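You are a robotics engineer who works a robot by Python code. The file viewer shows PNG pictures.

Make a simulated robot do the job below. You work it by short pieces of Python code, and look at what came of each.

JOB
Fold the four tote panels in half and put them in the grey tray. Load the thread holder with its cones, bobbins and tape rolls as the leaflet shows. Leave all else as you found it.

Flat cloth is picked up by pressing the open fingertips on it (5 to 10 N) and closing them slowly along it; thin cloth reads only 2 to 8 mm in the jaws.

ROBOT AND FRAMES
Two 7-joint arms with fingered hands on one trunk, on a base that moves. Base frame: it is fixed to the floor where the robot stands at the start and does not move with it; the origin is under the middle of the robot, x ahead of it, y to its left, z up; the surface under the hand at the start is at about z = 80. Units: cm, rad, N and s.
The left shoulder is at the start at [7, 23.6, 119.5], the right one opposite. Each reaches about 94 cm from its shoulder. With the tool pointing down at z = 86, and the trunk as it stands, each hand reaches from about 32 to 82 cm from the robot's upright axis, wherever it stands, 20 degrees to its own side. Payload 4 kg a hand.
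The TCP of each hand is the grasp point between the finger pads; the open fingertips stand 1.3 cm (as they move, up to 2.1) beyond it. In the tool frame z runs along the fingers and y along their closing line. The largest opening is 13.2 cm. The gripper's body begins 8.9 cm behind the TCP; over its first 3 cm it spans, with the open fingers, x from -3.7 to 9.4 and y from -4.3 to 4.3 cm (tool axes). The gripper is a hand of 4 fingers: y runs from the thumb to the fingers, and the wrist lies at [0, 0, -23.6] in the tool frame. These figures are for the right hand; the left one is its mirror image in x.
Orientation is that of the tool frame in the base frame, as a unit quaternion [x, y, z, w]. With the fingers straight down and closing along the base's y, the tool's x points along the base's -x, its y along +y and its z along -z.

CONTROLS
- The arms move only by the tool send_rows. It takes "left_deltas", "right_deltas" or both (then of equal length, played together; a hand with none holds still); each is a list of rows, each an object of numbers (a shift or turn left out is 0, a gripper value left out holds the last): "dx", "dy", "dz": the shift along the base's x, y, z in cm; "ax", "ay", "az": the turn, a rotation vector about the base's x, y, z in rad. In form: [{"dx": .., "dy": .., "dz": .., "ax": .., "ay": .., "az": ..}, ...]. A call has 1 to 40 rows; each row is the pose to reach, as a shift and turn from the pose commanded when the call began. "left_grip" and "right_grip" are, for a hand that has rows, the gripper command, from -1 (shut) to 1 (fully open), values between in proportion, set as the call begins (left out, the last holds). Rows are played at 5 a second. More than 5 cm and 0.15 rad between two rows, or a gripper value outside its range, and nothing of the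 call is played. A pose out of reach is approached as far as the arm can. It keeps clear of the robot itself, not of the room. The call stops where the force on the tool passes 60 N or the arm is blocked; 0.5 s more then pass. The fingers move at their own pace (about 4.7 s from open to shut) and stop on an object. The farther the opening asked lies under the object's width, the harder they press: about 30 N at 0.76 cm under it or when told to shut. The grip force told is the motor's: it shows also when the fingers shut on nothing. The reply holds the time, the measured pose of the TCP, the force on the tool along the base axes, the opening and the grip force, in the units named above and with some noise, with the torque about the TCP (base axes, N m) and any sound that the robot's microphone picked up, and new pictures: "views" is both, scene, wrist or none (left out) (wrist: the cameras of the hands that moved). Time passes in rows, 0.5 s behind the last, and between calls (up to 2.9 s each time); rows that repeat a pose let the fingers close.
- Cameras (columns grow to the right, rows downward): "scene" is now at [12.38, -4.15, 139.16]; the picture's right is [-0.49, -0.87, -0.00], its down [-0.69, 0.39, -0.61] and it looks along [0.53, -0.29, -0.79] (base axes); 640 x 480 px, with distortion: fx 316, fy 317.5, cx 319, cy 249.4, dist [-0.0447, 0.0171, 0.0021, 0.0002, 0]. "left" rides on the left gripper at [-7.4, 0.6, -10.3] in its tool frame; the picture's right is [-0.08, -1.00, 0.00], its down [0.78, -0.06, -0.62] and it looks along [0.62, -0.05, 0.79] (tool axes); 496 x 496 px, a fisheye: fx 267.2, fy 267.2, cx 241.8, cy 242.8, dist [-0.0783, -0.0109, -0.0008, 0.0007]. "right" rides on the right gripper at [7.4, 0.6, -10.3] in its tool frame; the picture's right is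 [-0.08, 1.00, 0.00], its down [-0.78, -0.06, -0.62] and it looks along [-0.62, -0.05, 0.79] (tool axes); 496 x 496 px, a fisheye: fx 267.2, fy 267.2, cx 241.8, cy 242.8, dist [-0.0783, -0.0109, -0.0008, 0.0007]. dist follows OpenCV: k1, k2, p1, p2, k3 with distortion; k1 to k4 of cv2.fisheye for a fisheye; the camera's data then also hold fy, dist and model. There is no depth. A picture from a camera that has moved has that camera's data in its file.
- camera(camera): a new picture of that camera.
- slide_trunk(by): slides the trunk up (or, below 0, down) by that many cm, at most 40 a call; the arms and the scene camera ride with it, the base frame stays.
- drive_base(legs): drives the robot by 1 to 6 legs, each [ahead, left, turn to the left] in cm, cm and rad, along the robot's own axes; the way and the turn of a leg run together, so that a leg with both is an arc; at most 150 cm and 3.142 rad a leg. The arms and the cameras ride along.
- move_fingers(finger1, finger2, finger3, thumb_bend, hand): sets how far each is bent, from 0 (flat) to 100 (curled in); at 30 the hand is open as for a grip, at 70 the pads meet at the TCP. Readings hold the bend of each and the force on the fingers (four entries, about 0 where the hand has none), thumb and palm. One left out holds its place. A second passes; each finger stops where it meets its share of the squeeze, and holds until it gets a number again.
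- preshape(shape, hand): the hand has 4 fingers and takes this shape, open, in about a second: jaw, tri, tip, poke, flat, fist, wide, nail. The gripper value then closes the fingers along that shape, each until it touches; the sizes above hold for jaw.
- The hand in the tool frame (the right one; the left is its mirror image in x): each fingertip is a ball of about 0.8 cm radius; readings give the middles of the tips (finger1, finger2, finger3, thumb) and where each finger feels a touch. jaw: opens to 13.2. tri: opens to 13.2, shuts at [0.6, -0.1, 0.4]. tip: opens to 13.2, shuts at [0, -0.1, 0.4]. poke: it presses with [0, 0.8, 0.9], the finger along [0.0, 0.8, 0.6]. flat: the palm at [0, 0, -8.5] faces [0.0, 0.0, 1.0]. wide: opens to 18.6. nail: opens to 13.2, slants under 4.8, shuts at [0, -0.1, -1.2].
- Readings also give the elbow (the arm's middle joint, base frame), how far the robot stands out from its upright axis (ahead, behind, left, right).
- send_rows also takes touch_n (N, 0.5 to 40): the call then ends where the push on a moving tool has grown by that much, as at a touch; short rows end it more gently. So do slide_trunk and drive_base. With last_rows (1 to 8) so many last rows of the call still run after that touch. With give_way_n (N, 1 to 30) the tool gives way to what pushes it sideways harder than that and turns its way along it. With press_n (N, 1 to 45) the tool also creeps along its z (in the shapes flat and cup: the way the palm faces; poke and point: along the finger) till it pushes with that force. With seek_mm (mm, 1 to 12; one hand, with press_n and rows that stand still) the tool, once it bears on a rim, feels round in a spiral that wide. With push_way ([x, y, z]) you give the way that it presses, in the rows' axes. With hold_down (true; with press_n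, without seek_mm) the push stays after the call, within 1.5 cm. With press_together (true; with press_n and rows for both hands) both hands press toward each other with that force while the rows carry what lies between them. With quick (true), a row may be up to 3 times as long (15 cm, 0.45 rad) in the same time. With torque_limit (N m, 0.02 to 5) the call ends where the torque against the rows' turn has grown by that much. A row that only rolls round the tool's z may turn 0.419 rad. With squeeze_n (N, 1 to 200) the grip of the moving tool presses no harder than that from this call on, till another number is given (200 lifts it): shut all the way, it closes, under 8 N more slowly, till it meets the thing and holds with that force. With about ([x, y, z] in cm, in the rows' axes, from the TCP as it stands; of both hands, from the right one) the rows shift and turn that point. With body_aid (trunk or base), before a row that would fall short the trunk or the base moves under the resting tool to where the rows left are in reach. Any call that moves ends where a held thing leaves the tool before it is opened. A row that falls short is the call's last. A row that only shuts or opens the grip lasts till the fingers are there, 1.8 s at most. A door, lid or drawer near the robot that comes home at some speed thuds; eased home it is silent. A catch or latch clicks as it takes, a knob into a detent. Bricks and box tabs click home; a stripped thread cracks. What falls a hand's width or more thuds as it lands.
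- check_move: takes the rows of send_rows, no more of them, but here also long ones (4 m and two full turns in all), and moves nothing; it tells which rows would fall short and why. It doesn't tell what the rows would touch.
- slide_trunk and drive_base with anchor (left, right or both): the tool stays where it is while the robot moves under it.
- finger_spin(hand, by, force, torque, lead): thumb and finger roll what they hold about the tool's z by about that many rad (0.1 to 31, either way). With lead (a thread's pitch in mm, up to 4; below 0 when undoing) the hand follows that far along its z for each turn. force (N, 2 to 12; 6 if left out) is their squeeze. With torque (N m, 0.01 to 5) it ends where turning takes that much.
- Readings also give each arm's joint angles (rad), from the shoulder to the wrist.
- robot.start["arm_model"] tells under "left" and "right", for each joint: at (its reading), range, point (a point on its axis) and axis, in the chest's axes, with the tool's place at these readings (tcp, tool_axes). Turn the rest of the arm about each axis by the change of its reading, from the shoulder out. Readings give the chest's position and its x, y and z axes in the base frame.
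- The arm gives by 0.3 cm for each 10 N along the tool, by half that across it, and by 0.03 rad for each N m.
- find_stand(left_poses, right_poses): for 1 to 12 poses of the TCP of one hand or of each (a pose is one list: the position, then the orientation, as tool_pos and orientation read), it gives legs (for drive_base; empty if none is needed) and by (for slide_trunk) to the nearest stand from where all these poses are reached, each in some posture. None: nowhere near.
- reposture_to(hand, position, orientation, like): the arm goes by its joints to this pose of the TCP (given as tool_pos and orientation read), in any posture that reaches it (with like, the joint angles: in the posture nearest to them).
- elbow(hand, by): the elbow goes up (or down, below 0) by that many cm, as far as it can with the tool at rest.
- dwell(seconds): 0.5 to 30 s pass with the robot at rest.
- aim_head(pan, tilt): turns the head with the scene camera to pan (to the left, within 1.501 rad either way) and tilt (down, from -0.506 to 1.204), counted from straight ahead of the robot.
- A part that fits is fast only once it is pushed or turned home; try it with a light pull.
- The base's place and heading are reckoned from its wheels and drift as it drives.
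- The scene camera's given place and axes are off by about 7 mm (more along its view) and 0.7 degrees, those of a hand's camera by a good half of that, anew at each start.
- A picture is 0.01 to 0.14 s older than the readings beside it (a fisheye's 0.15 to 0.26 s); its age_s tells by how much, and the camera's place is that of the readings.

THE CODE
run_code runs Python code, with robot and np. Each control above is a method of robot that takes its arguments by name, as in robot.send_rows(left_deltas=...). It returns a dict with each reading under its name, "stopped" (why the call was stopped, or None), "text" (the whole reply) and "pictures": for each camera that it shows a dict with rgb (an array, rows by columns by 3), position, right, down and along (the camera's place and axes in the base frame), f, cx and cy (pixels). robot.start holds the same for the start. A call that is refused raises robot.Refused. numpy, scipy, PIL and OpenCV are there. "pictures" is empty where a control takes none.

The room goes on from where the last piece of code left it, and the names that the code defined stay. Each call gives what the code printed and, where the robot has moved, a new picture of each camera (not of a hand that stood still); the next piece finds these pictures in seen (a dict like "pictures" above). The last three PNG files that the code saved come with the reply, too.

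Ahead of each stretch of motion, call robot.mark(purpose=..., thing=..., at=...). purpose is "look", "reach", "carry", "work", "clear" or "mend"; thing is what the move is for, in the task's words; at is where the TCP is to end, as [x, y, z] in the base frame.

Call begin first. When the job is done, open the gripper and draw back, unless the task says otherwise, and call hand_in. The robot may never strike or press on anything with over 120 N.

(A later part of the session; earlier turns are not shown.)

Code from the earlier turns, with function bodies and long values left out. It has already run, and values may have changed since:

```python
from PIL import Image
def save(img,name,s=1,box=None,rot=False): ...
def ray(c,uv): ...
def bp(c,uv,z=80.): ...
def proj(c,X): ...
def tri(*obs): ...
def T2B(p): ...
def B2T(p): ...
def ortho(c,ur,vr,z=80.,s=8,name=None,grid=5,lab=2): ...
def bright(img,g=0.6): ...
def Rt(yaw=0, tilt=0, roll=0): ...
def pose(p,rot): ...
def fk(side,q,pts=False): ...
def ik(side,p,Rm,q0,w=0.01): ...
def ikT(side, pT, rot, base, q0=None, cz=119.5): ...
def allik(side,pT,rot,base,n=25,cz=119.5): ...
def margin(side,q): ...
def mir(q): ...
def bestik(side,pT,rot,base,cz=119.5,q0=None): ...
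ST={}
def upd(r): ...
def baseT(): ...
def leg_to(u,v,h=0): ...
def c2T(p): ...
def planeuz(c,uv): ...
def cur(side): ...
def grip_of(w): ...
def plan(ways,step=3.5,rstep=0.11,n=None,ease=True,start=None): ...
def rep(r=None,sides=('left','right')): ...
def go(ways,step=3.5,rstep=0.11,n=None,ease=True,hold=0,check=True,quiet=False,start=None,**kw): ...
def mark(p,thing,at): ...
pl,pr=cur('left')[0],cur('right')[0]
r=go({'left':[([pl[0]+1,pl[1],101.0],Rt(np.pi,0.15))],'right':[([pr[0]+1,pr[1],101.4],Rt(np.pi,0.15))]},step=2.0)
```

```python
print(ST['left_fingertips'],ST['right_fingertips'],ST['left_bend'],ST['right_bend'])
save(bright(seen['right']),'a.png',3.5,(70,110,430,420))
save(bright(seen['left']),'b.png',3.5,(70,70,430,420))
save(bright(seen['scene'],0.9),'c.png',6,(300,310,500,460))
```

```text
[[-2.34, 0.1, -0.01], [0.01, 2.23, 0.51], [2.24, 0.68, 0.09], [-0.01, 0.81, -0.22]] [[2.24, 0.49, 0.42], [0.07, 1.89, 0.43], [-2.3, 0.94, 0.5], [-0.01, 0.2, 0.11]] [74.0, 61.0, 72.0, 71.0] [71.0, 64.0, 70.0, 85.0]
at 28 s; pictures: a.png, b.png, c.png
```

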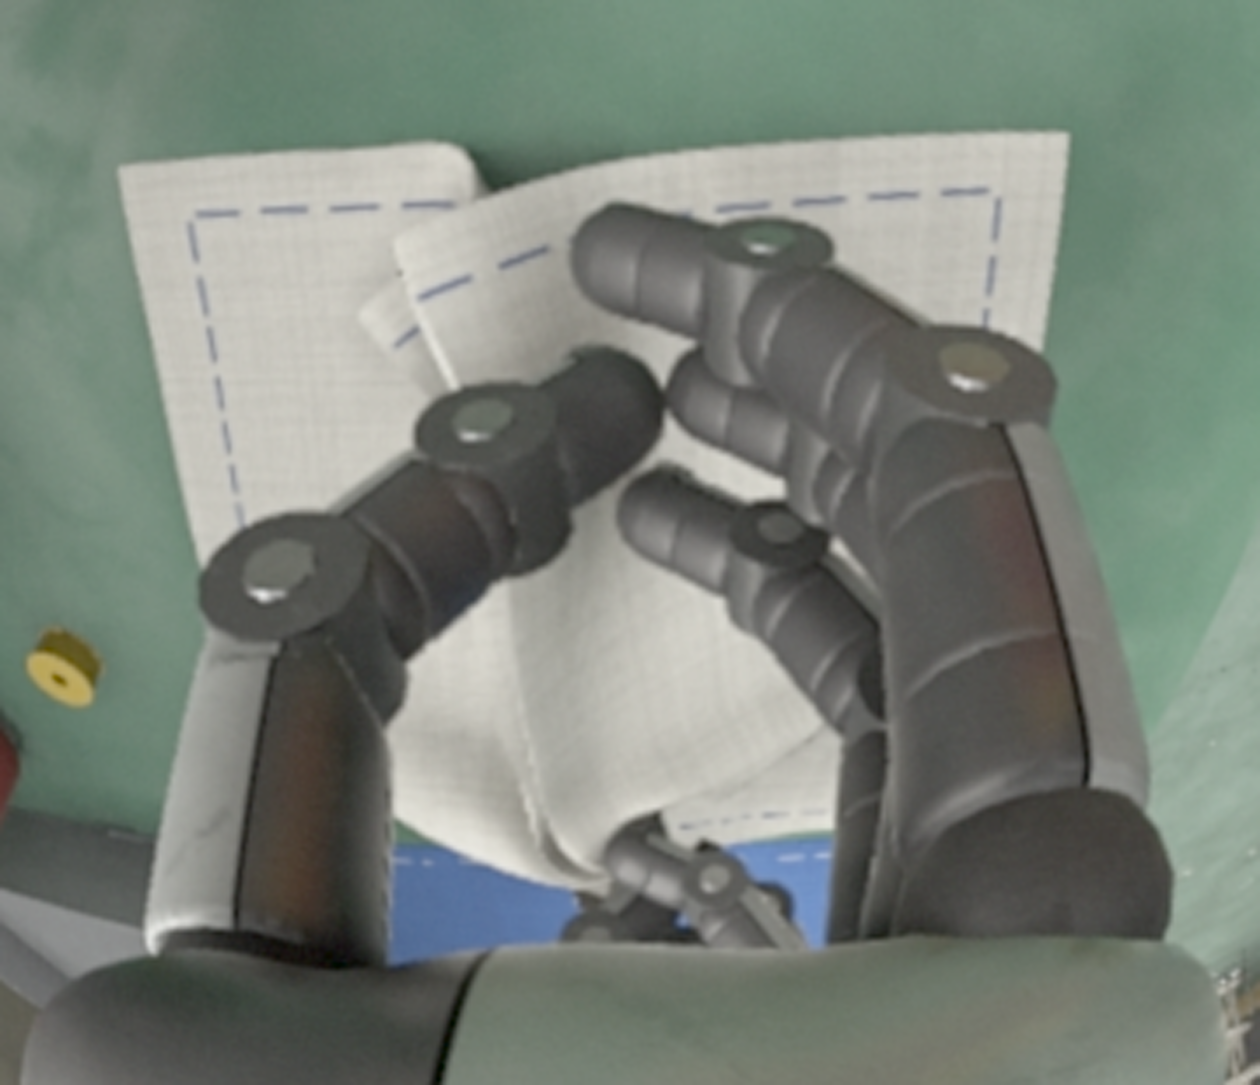

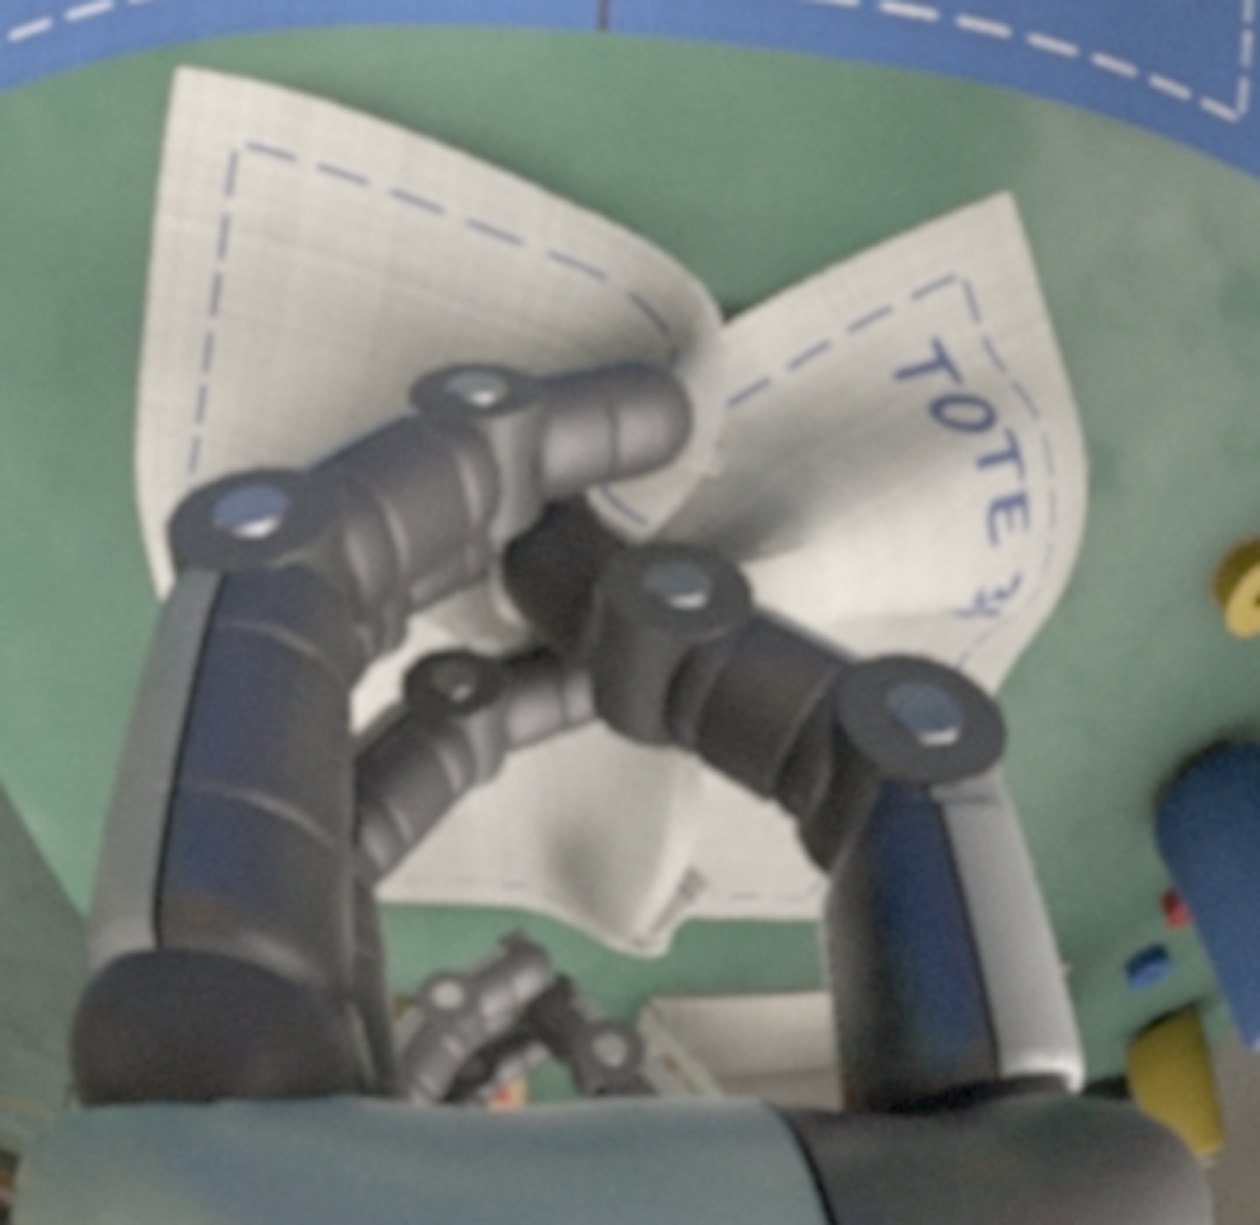

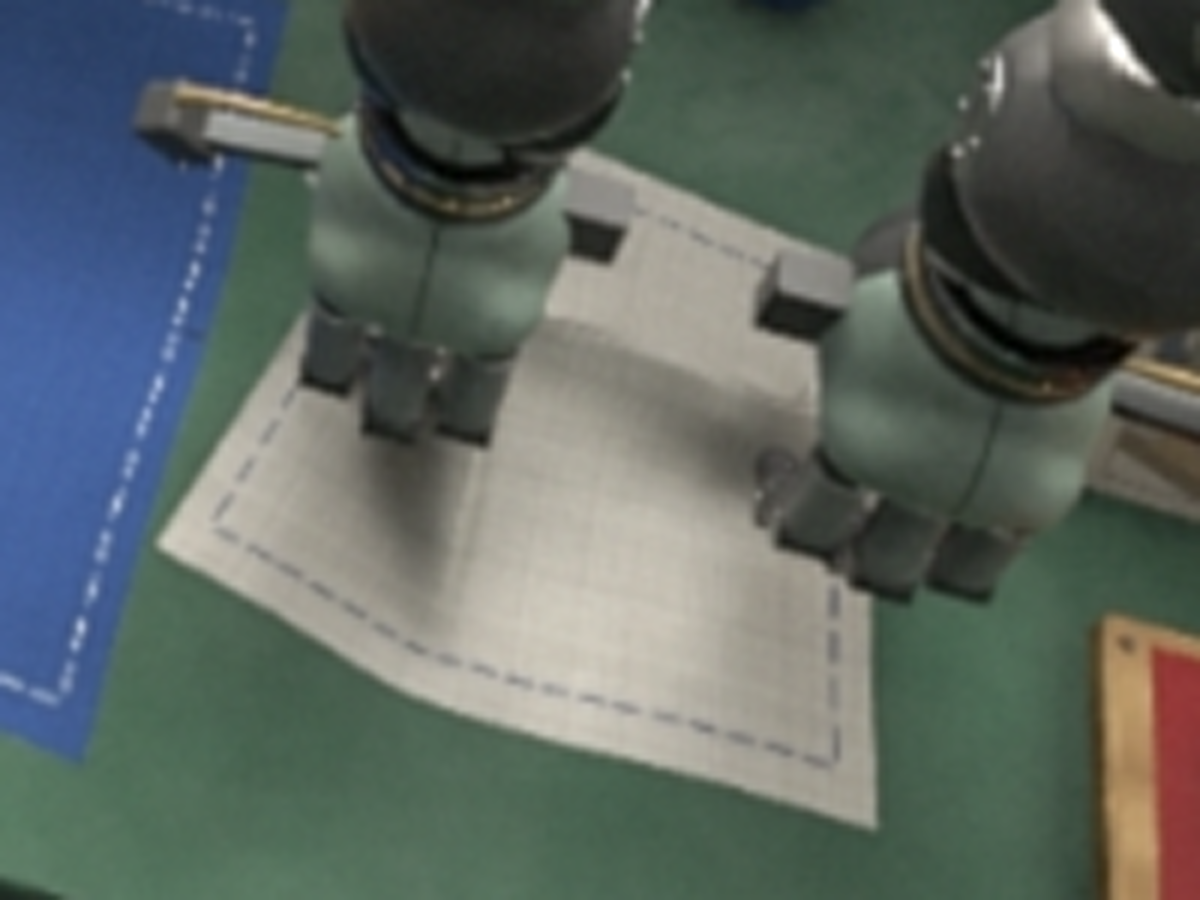

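```python
a=ortho(seen['right'],(32,68),(-17,17),s=20,z=80.3,grid=2.5);b=ortho(seen['left'],(32,68),(-17,17),s=20,z=80,grid=2.5)
Image.fromarray(np.hstack([a,b])).save('a.png')
c=seen['right']
for n,uv in dict(far=(120,167),near=(1068,132),pleat1=(397,238),pleat2=(360,312),ridge=(450,143),pl_in=(510,600),pl_in2=(540,830)).items():
    print(n,B2T(bp(c,(70+uv[0]/3.5,110+uv[1]/3.5),80.4)))
```

```text
far [ 59.18 -11.04  80.4 ]
near [ 41.02 -10.51  80.4 ]
pleat1 [53.64 -8.63 80.4 ]
pleat2 [54.68 -7.13 80.4 ]
ridge [ 52.37 -10.39  80.4 ]
pl_in [52.78  0.9  80.4 ]
pl_in2 [53.5  12.34 80.4 ]
at 28 s; pictures: a.png
```

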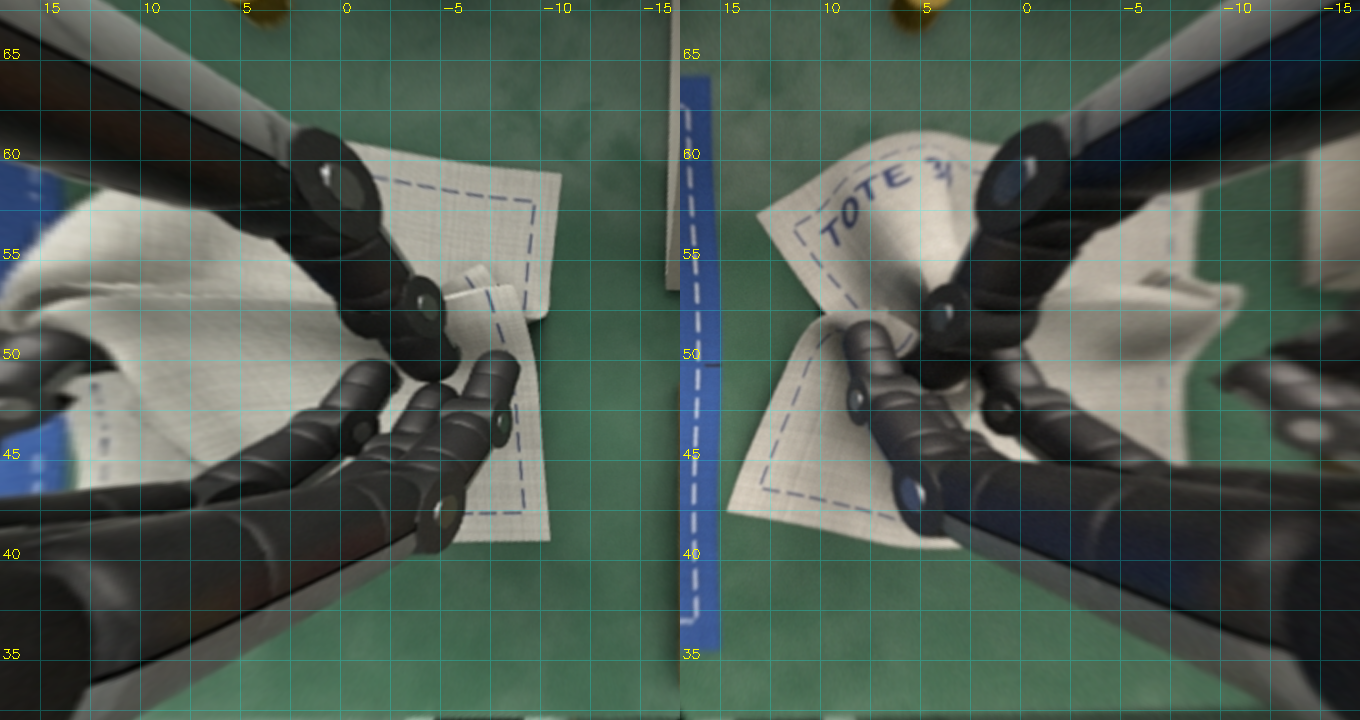

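```python
mark('mend','white tote panel',[51.4,-6.3,81.6])
r=upd(robot.preshape(shape='wide',hand='right'));print(ST['right_fingertips'],ST['right_width'])
pl=cur('left')[0]
r=go({'left':[([50.2,7.7,82.6],Rt(np.pi))],'right':[([51.4,-6.3,84.6],Rt(np.pi))]},n=8,hold=8,right_grip=7.3/18.6*2-1)
print(ST['right_fingertips'])
```

```text
[[2.27, 9.57, -0.59], [-0.02, 9.4, -0.63], [-2.29, 9.86, -0.84], [-0.03, -9.47, -0.9]] 14.76
  > left joints allow a turn about the tool's z of: [3.316, -3.142]
  > right joints allow a turn about the tool's z of: [3.142, -2.967]
left T [50.13  7.77 82.66] F [ 0.29 -0.21  0.4 ] w 0.0 gf 30.0 ff [0.1, 0.0, 0.0, 0.0, 0.0, 0.0] q [ 1.55  0.14 -2.14  1.79 -1.01 -0.14  0.05]
right T [51.38 -6.34 84.65] F [-0.24 -0.51 -0.1 ] w 7.28 gf 0.0 ff [0.0, 0.1, 0.0, 0.1, 0.1, 0.0] q [ 1.61  0.45 -2.15  1.95 -1.02 -0.17 -0.13]
[[2.29, 4.34, 0.5], [0.0, 4.38, 0.47], [-2.27, 4.45, 0.5], [-0.01, -4.62, 0.42]]
at 33 s; pictures: scene, right, left
```

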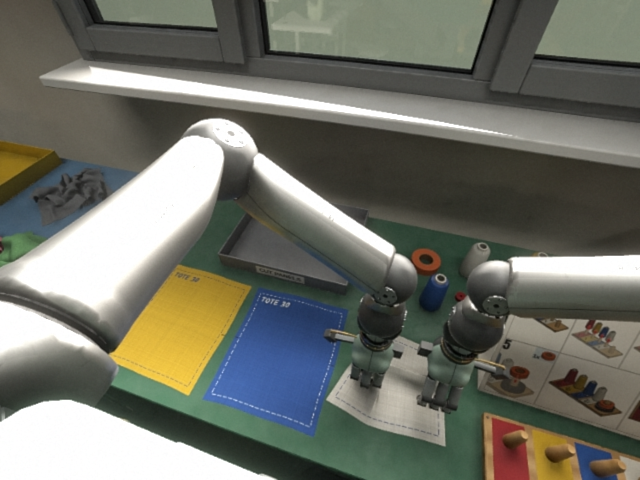

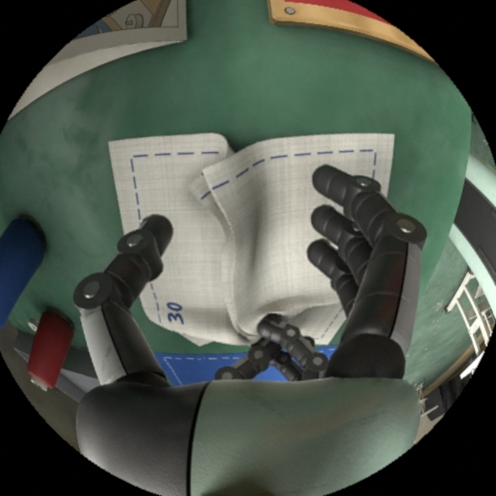

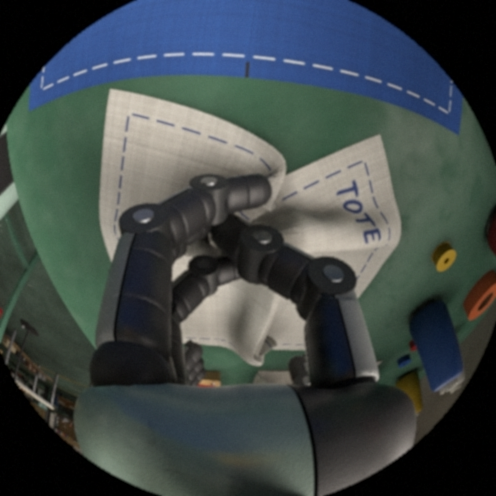

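```python
r=go({'right':[([51.4,-6.3,82.1],Rt(np.pi))]},n=3,quiet=True)
r=upd(robot.send_rows(right_deltas=[{}]*5,press_n=6));rep(r,['right'])
r=upd(robot.send_rows(right_deltas=[{}]*8+[{'dz':-0.15*i} for i in range(1,8)]+[{'dz':-1.05}]*2,press_n=6,right_grip=17.5/18.6*2-1));rep(r)
print(ST['right_fingertips'])
```

```text
> right joints allow a turn about the tool's z of: [3.316, -2.967]
right T [51.5  -6.31 81.61] F [ 0.56 -1.82  7.3 ] w 7.25 gf 0.1 ff [0.0, 0.0, 0.1, 0.0, 0.0, 0.0] q [ 1.54  0.43 -2.18  1.88 -0.98 -0.2  -0.18]
  > right joints allow a turn about the tool's z of: [3.316, -2.967]
left T [50.22  7.73 82.62] F [ 0.39 -0.18  0.1 ] w 0.0 gf 30.0 ff [0.1, 0.1, 0.0, 0.1, 0.0, 0.0] q [ 1.55  0.14 -2.14  1.79 -1.01 -0.14  0.05]
right T [51.44 -6.25 79.98] F [-1.09 -0.51  6.8 ] w 17.49 gf 0.0 ff [0.2, 0.1, 0.0, 0.0, 1.7, 0.0] q [ 1.51  0.42 -2.19  1.84 -0.96 -0.22 -0.2 ]
[[2.28, 9.58, -0.91], [0.01, 9.71, -0.93], [-2.31, 9.61, -0.9], [0.01, -9.75, -1.09]]
at 41 s; pictures: scene, right
```

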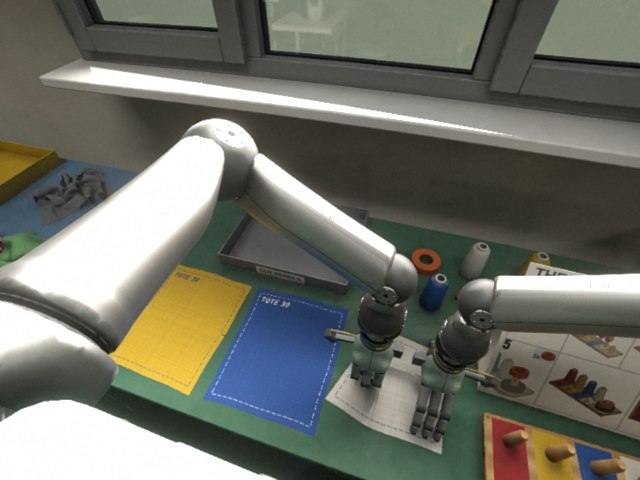

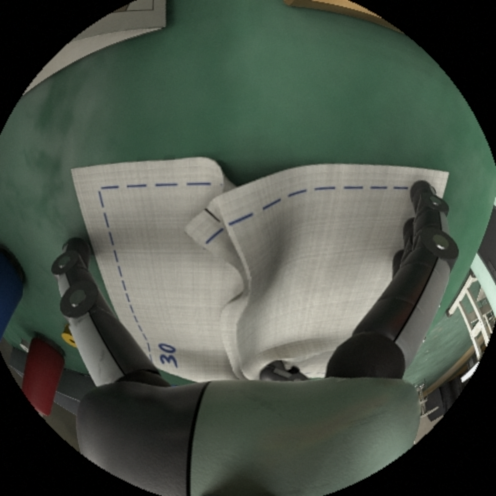

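```python
Ra=seen['right'];La=robot.camera(camera='left')['pictures']['left']
a=ortho(Ra,(32,68),(-17,17),s=20,z=80.2,grid=2.5);b=ortho(La,(32,68),(-17,17),s=20,z=80.2,grid=2.5)
Image.fromarray(np.hstack([a,b])).save('a.png')
save(bright(Ra,0.9),'b.png',5,(130,140,380,390))
save(bright(La,0.7),'c.png',7,(170,270,350,390))
```

```text
at 41 s; pictures: a.png, b.png, c.png
```

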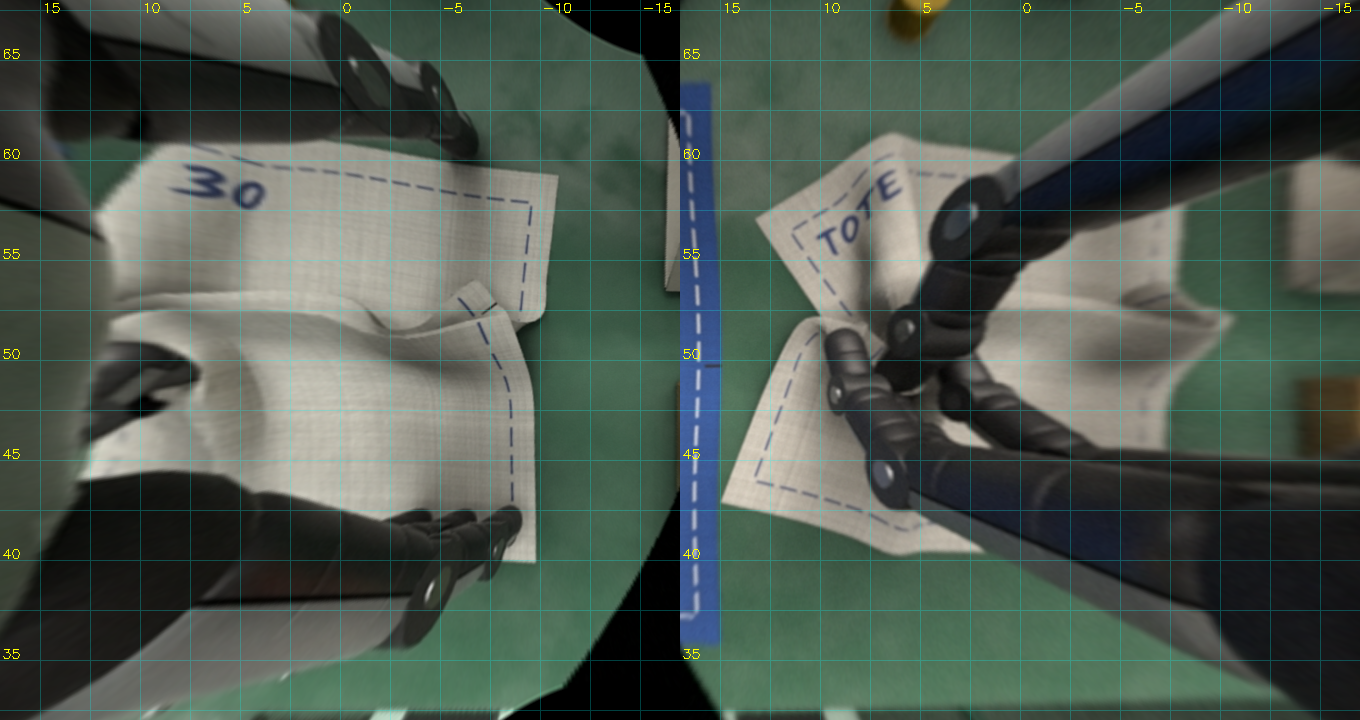

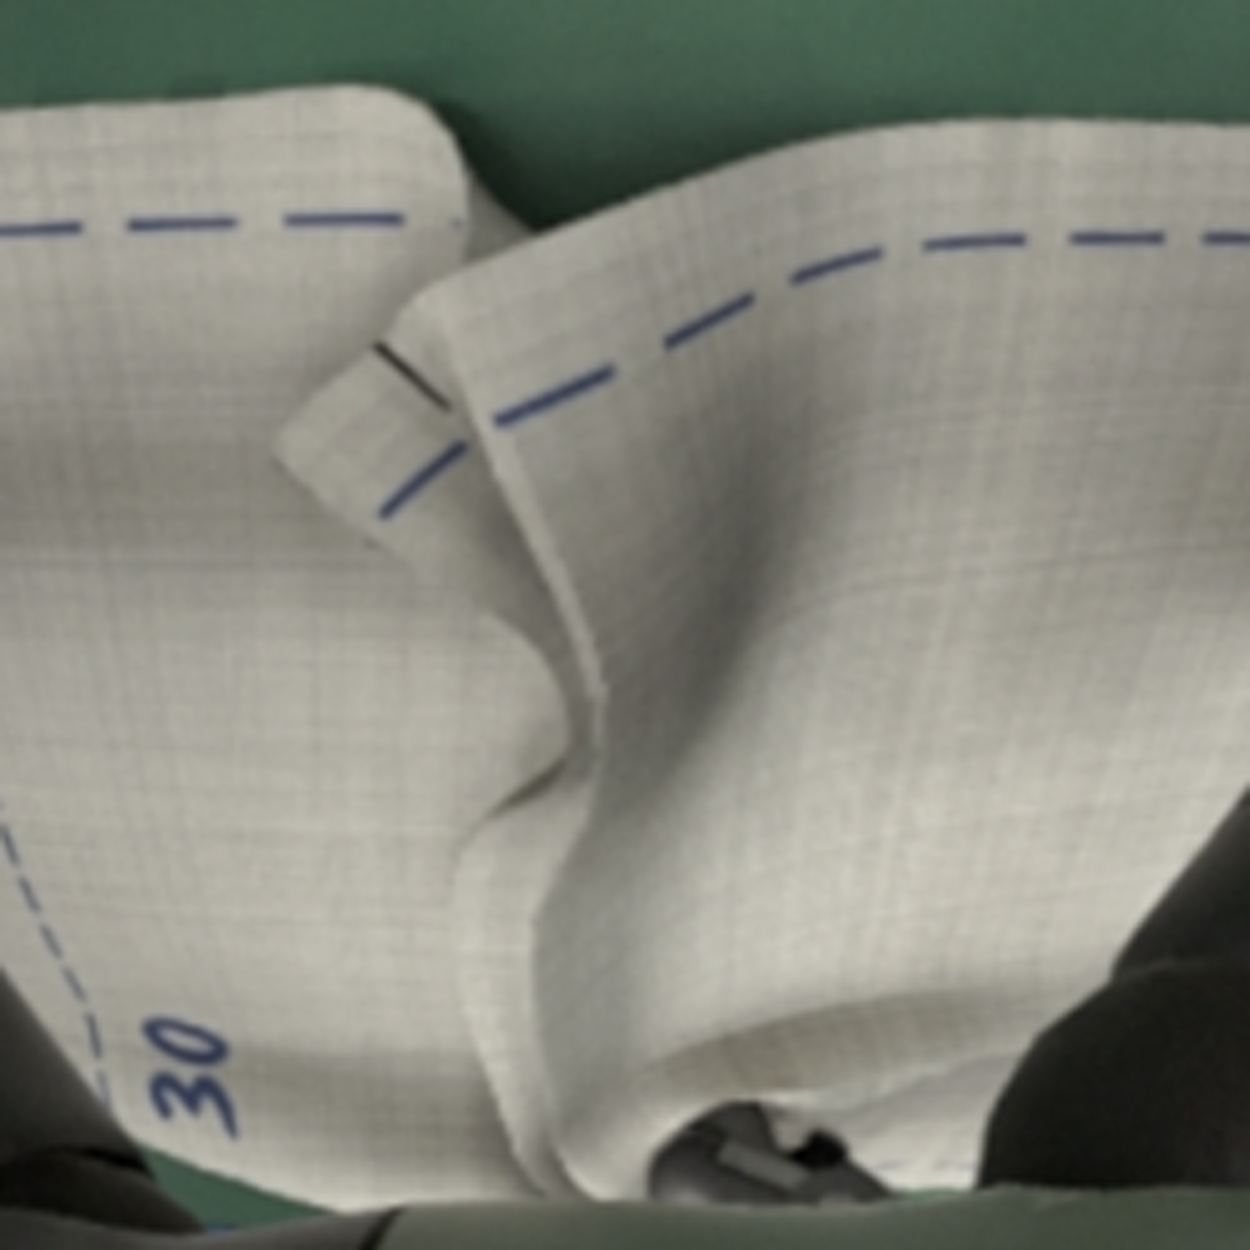

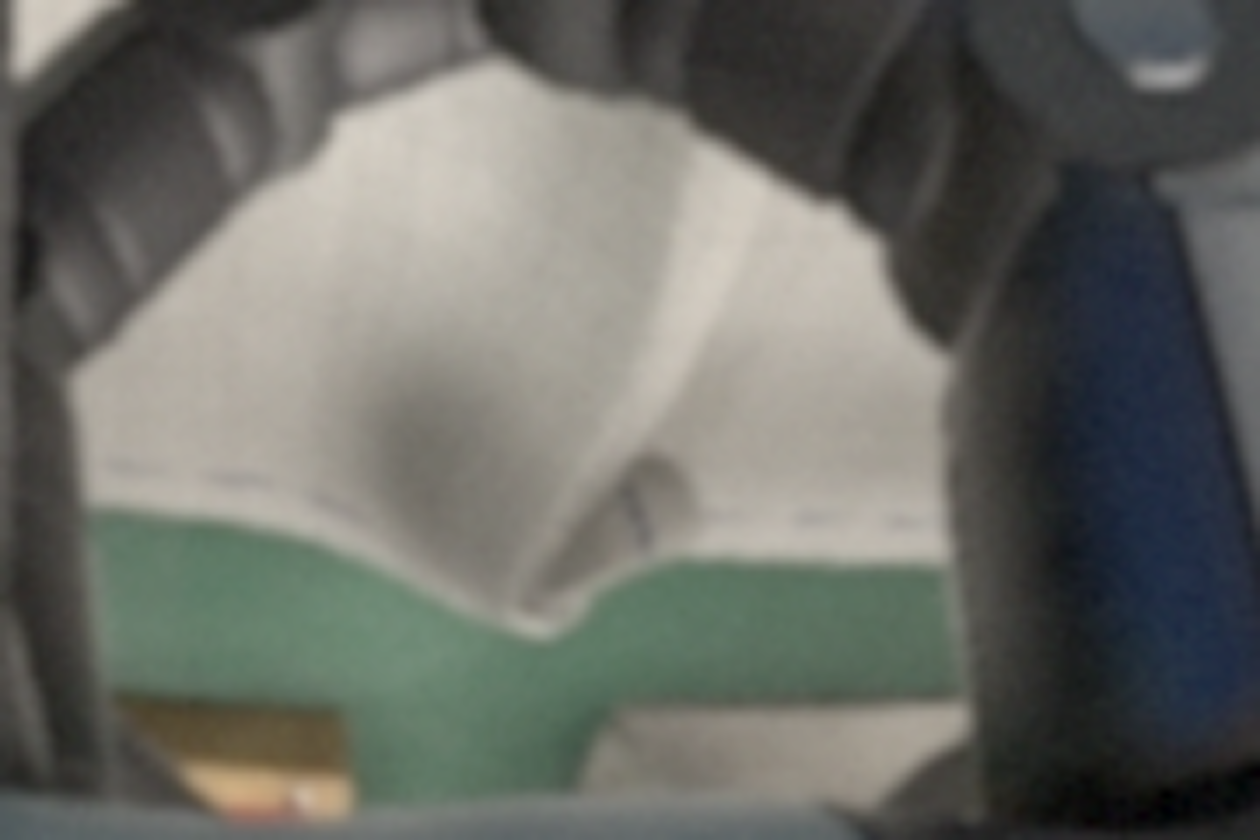

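```python
for n,a,b in (('pleat1',(130+430/5,140+290/5),(170+545/7,270+635/7)),('pleat2',(130+275/5,140+440/5),(170+680/7,270+555/7))):
    X,e=tri((Ra,a),(La,b));print(n,B2T(X),e)
for z in (81,81.5,82,82.5):
    print(z,B2T(bp(Ra,[(130+430/5,140+290/5),(130+600/5,140+690/5),(130+535/5,140+930/5),(130+275/5,140+440/5),(130+560/5,140+690/5)],z))[:,:2].round(1).tolist())
```

```text
pleat1 [52.08 -8.78 81.11] [0.08873213573986359, 0.08873213573984721]
pleat2 [53.76 -7.14 80.61] [0.07403005388210189, 0.0740300538821355]
81 [[52.2, -8.7], [51.1, -4.1], [52.1, 0.1], [53.7, -7.4], [51.5, -4.2]]
81.5 [[52.1, -9.0], [51.1, -4.7], [52.1, -0.6], [53.6, -7.7], [51.5, -4.7]]
82 [[52.0, -9.2], [51.1, -5.2], [52.0, -1.4], [53.4, -8.1], [51.4, -5.2]]
82.5 [[52.0, -9.5], [51.1, -5.7], [51.9, -2.1], [53.2, -8.4], [51.4, -5.7]]
at 41 s; pictures: none, as the robot has not moved
```

```python
mark('mend','white tote panel',[44,2,81.5])
r=go({'left':[([50.2,7.8,82.6],Rt(np.pi))],'right':[([50.5,-6.3,83.5],Rt(np.pi))]},n=5,hold=2,left_grip=grip_of(4.5),quiet=True)
r=upd(robot.preshape(shape='jaw',hand='right'))
r=go({'left':[([50,8.5,86],Rt(np.pi)),([45.2,10.8,85.5],Rt(np.pi))],'right':[([47,-6.3,85.5],Rt(np.pi)),([43.8,-6.2,85.5],Rt(np.pi))]},n=13,right_grip=grip_of(4.5))
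```

```text
> left joints allow a turn about the tool's z of: [3.316, -2.793]
  > right joints allow a turn about the tool's z of: [2.967, -3.142]
left T [45.22 10.85 85.51] F [0.  0.  0.7] w 4.55 gf 0.1 ff [0.1, 0.1, 0.1, 0.0, 0.0, 0.1] q [ 1.61  0.21 -2.13  2.04 -1.06 -0.21  0.2 ]
right T [43.82 -6.21 85.54] F [-0.32 -0.01  0.  ] w 4.41 gf 0.0 ff [0.0, 0.0, 0.1, 0.0, 0.0, 0.0] q [ 1.59  0.46 -2.15  2.19 -1.07 -0.31  0.07]
at 46 s; pictures: scene, right, left
```

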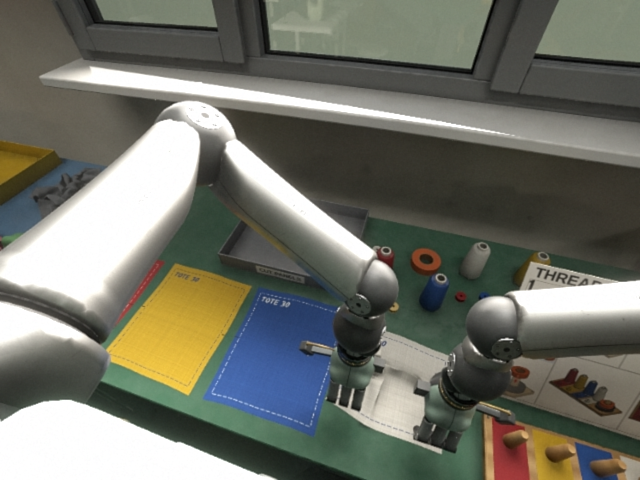

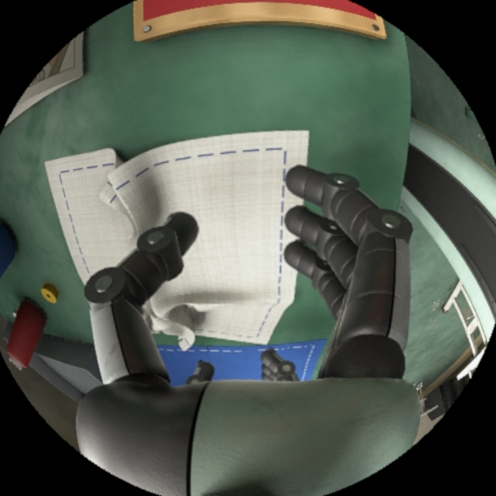

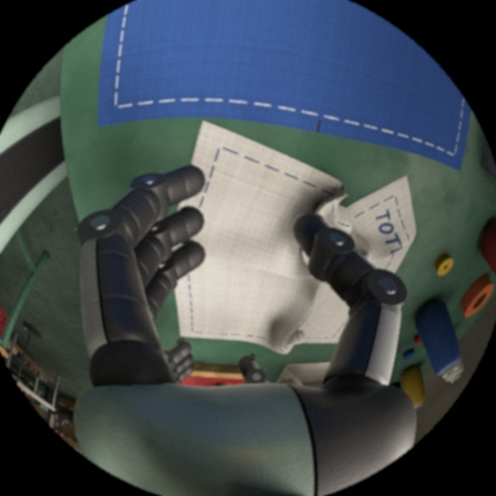

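```python
def two(ur,vr,s=20,z=80.2,grid=2.5,name='a.png'):
    a=ortho(seen['left'],ur,vr,s=s,z=z,grid=grid);b=ortho(seen['right'],ur,vr,s=s,z=z,grid=grid)
    Image.fromarray(bright(np.hstack([a,b]),0.8)).save(name)
two((32,68),(-15,19))
```

```text
at 46 s; pictures: a.png
```

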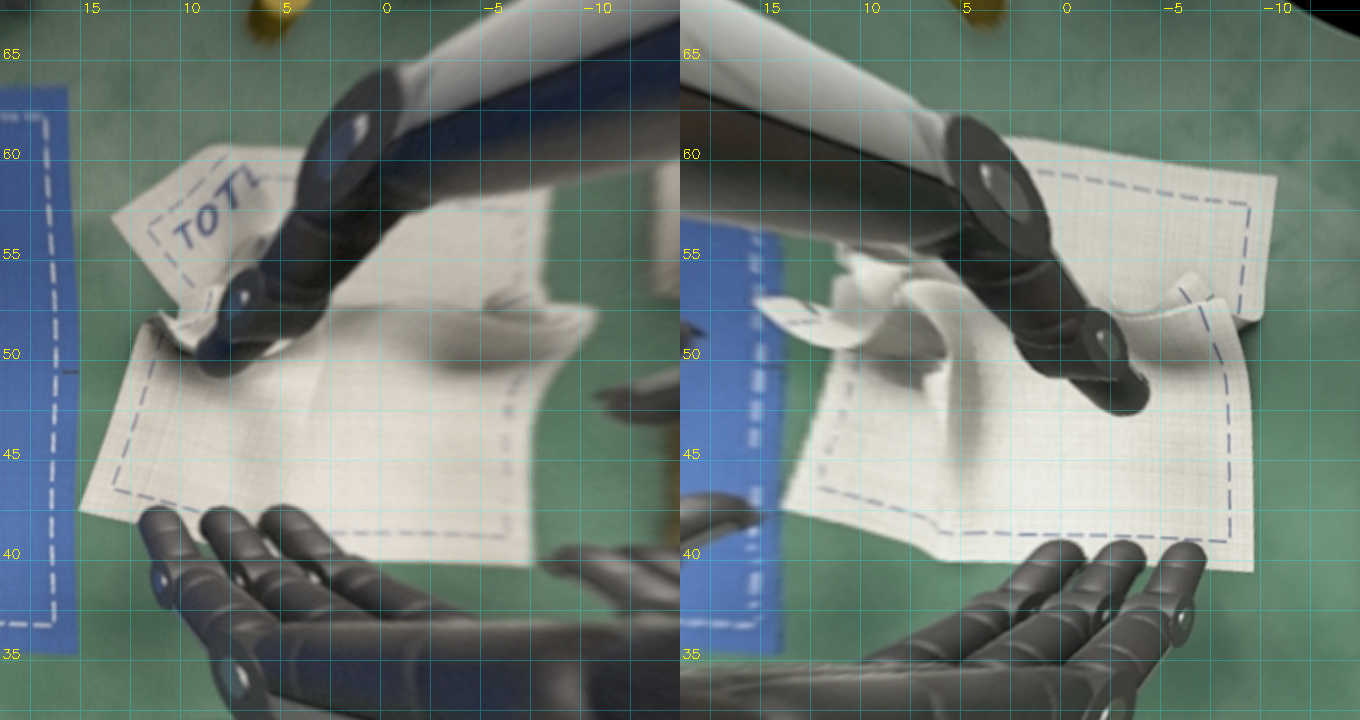

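```python
def press_pinch(pl,pr,sq=10,n=4,nclose=11,rl=None,rr=None):
    r=go({'left':[(pl,rl or Rt(np.pi))],'right':[(pr,rr or Rt(np.pi))]},n=n,quiet=True)
    r=upd(robot.send_rows(left_deltas=[{}]*5,right_deltas=[{}]*5,press_n=7));rep(None)
    if min(ST['left_force'][2],ST['right_force'][2])<4:
        r=upd(robot.send_rows(left_deltas=[{}]*3,right_deltas=[{}]*3,press_n=7));rep(None)
    r=upd(robot.send_rows(left_deltas=[{}]*nclose,right_deltas=[{}]*nclose,press_n=7,left_grip=-1,right_grip=-1,squeeze_n=sq));rep(r)
    print(ST['left_fingertips'],ST['right_fingertips'],ST['left_bend'],ST['right_bend'])
press_pinch([45.2,10.7,81.55],[43.4,-5.9,81.95])
```

```text
left T [45.21 10.71 81.21] F [0.08 1.52 8.5 ] w 4.55 gf 0.1 ff [0.0, 0.0, 0.0, 0.0, 0.0, 0.0] q [ 1.51  0.2  -2.17  1.95 -1.   -0.27  0.12]
right T [43.33 -5.88 81.61] F [ 0.04 -0.41  6.7 ] w 4.52 gf 0.1 ff [0.0, 0.0, 0.1, 0.2, 0.1, 0.1] q [ 1.5   0.43 -2.19  2.1  -1.03 -0.37  0.01]
STOPPED: stopped in row 1 (left hand): the held thing left the tool; the commanded pose is now the measured one
  > left joints allow a turn about the tool's z of: [3.316, -2.967]
  > right joints allow a turn about the tool's z of: [3.142, -3.142]
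  > stopped in row 1 (left hand): the held thing left the tool; the commanded pose is now the measured one
left T [45.14 10.64 81.22] F [ 0.05 -0.73  4.5 ] w 0.06 gf 0.0 ff [0.1, 0.1, 0.0, 0.1, 0.0, 0.1] q [ 1.51  0.2  -2.17  1.95 -1.01 -0.27  0.13]
right T [43.47 -5.93 81.61] F [-0.15 -0.16  0.1 ] w 0.52 gf 9.9 ff [0.1, 0.0, 0.0, 0.0, 0.1, 0.0] q [ 1.5   0.43 -2.18  2.1  -1.03 -0.36  0.01]
[[-2.26, 1.92, 0.59], [0.08, 1.81, 0.55], [2.29, 0.02, 0.48], [-0.09, -0.35, 0.29]] [[2.32, 0.36, 0.4], [0.02, 2.22, 0.39], [-2.3, 2.02, 0.38], [-0.04, 0.35, -0.01]] [63.0, 64.0, 73.0, 70.0] [72.0, 62.0, 63.0, 71.0]
at 53 s; pictures: scene, right, left
```

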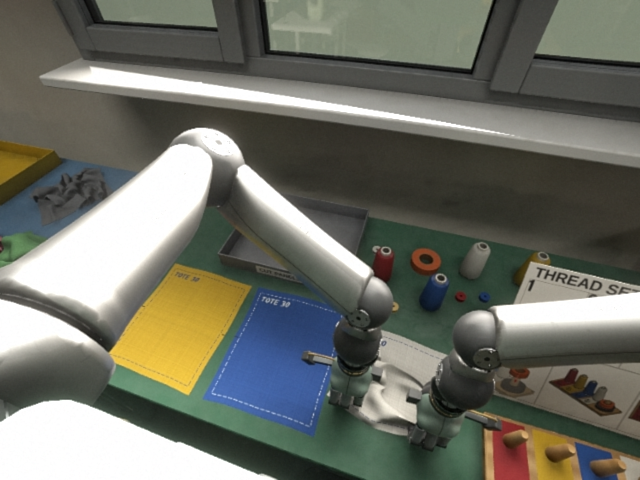

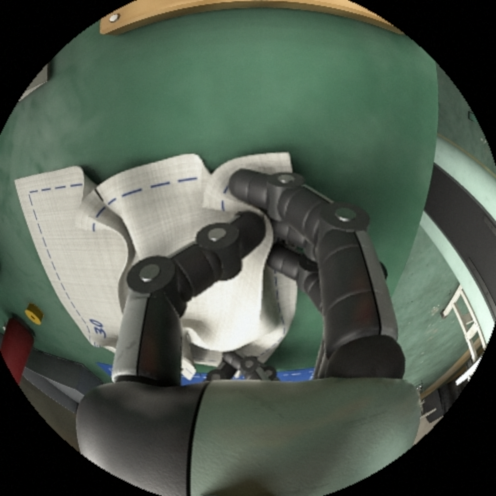

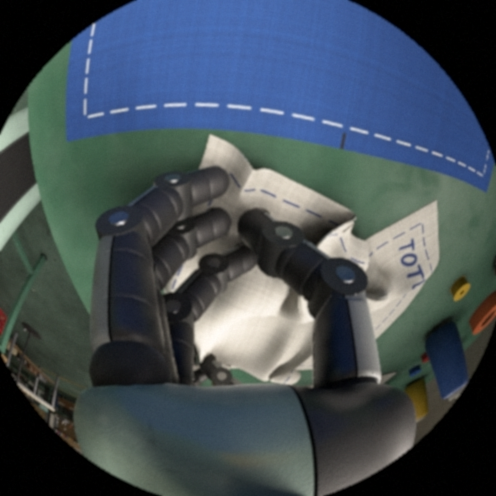

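```python
print(r['text'])
save(bright(seen['left']),'a.png',4.5,(120,110,400,390))
save(bright(seen['right']),'b.png',4.5,(120,110,400,390))
```

```text
time_s: 46.4
left_tool_pos: [46.18, -5.45, 85.51]
left_orientation: [-0.574, 0.819, 0.001, 0.001]
left_force: [0.0, 0.0, 0.7]
left_torque: [-0.01, 0.01, 0.0]
left_width: 4.55
left_grasp_force: 0.1
left_shape: jaw
left_bend: [56.0, 56.0, 56.0, 56.0]
left_finger forces: [0.1, 0.1, 0.1, 0.0, 0.0, 0.1]
left_fingertips: [[-2.29, 2.95, 0.45], [-0.02, 3.12, 0.53], [2.31, 2.97, 0.61], [0.02, -3.28, 0.37]]
left_joint angles: [1.607, 0.215, -2.128, 2.04, -1.061, -0.208, 0.201]
left_elbow: [59.7, 14.7, 131.09]
right_tool_pos: [38.97, -20.98, 85.54]
right_orientation: [-0.569, 0.822, 0.0, 0.002]
right_force: [-0.3, 0.1, 0.0]
right_torque: [-0.02, -0.04, -0.01]
right_width: 4.41
right_grasp_force: 0.0
right_shape: jaw
right_bend: [56.0, 57.0, 57.0, 57.0]
right_finger forces: [0.0, 0.0, 0.1, 0.0, 0.0, 0.0]
right_fingertips: [[2.36, 2.97, 0.54], [0.02, 2.95, 0.5], [-2.33, 3.02, 0.48], [-0.01, -3.25, 0.42]]
right_joint angles: [1.592, 0.464, -2.152, 2.187, -1.075, -0.309, 0.072]
right_elbow: [34.7, -45.39, 130.4]
left joints allow a turn about the tool's z of: [3.316, -2.793]
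right joints allow a turn about the tool's z of: [2.967, -3.142]
trunk travel left (down, up): [-79.5, 14.5]
robot x, y, heading: [11.0, 2.99, -0.359]
stands out: [49.0, 29.0, 36.0, 44.0]
chest position: [11.23, 2.54, 131.45]
chest axes: [[0.9362, -0.3514, -0.0036], [0.3514, 0.9362, 0.0004], [0.0032, -0.0016, 1.0]]
head pan, tilt: [0.3, 0.85]
at 53 s; pictures: a.png, b.png
```

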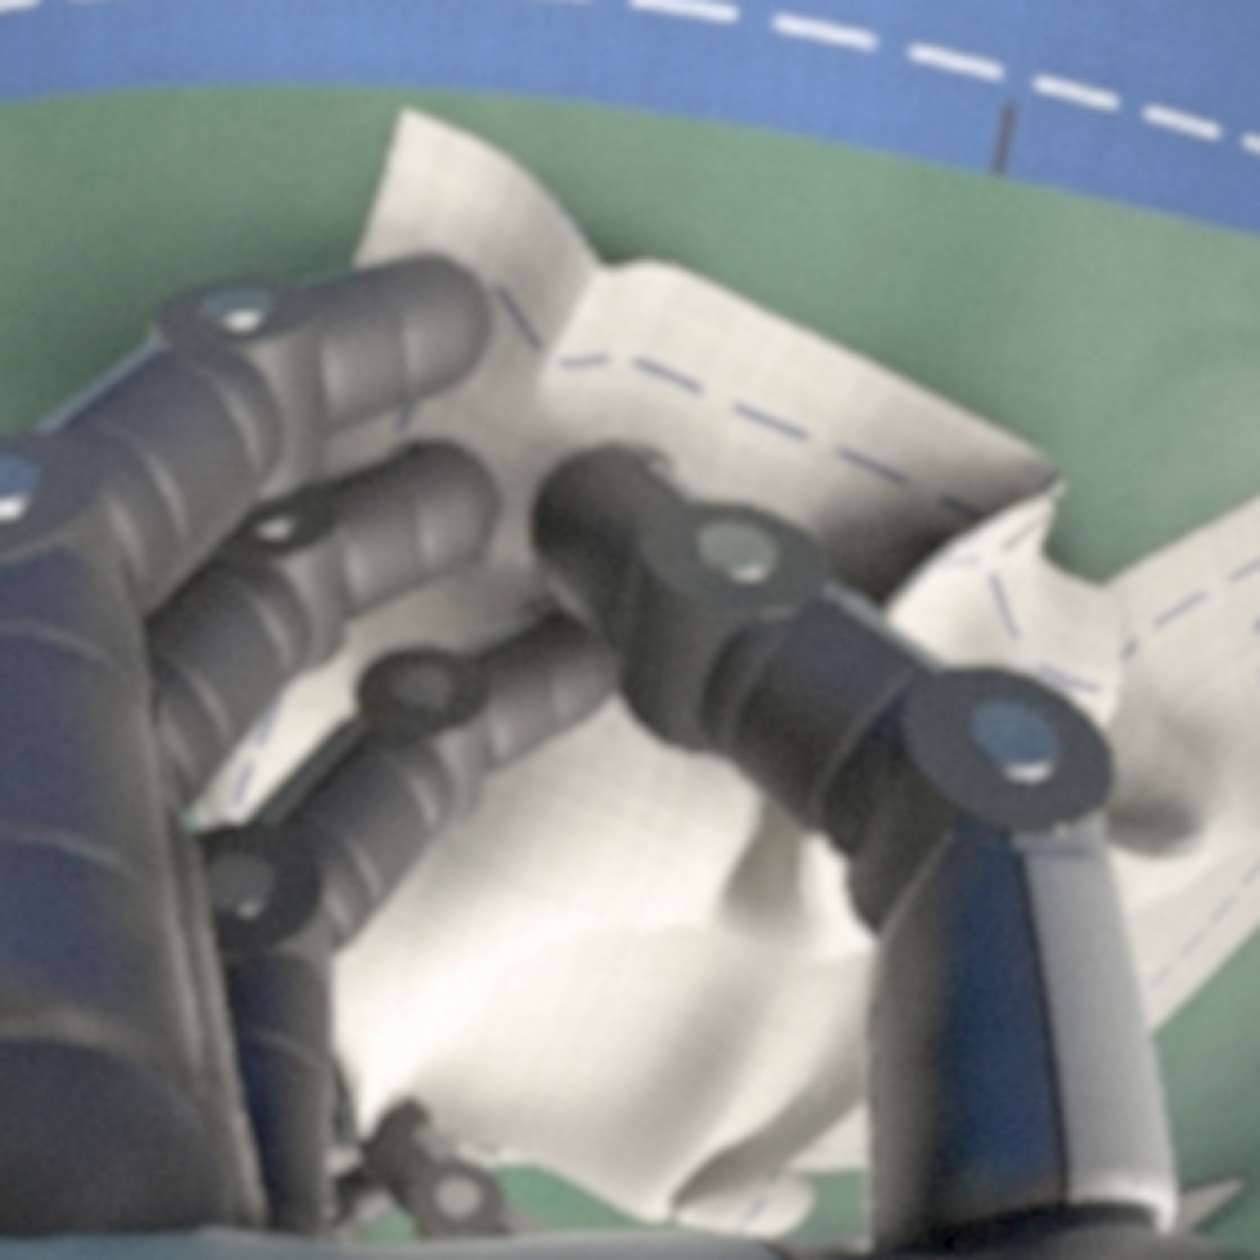

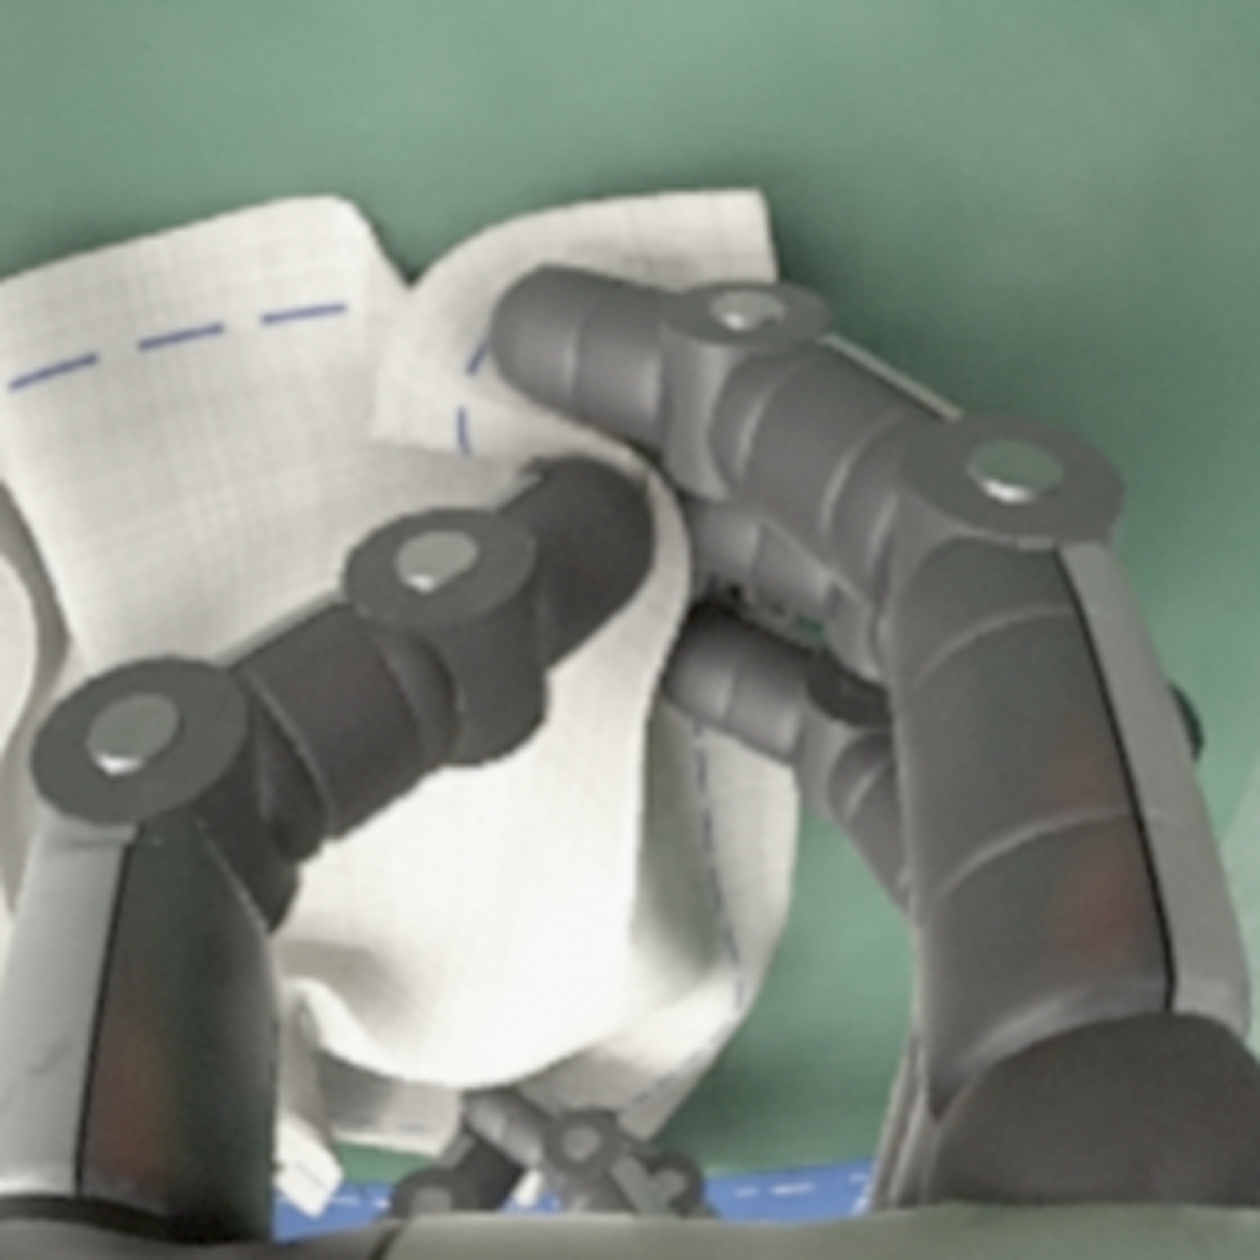

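```python
r=upd(robot.send_rows(left_deltas=[{}]*6,press_n=7,left_grip=-1));rep(r)
print(ST['left_fingertips'],ST['left_bend'])
save(bright(robot.camera(camera='left')['pictures']['left']),'a.png',4.5,(120,110,400,390))
```

```text
> left joints allow a turn about the tool's z of: [3.316, -2.967]
left T [45.1  10.64 81.42] F [-0.05 -0.44  7.2 ] w 0.0 gf 9.3 ff [0.0, 0.1, 0.0, 0.0, 0.0, 0.0] q [ 1.52  0.2  -2.17  1.95 -1.01 -0.27  0.13]
right T [43.5  -5.85 81.67] F [ 0.01 -0.32  0.5 ] w 0.0 gf 10.1 ff [0.0, 0.1, 0.0, 0.0, 0.1, 0.0] q [ 1.5   0.43 -2.18  2.1  -1.03 -0.36  0.01]
[[-2.38, -0.1, 0.28], [-0.01, 0.99, 0.66], [2.29, -0.59, 0.31], [0.03, -0.26, 0.38]] [74.0, 68.0, 75.0, 70.0]
at 57 s; pictures: scene, right, a.png
```

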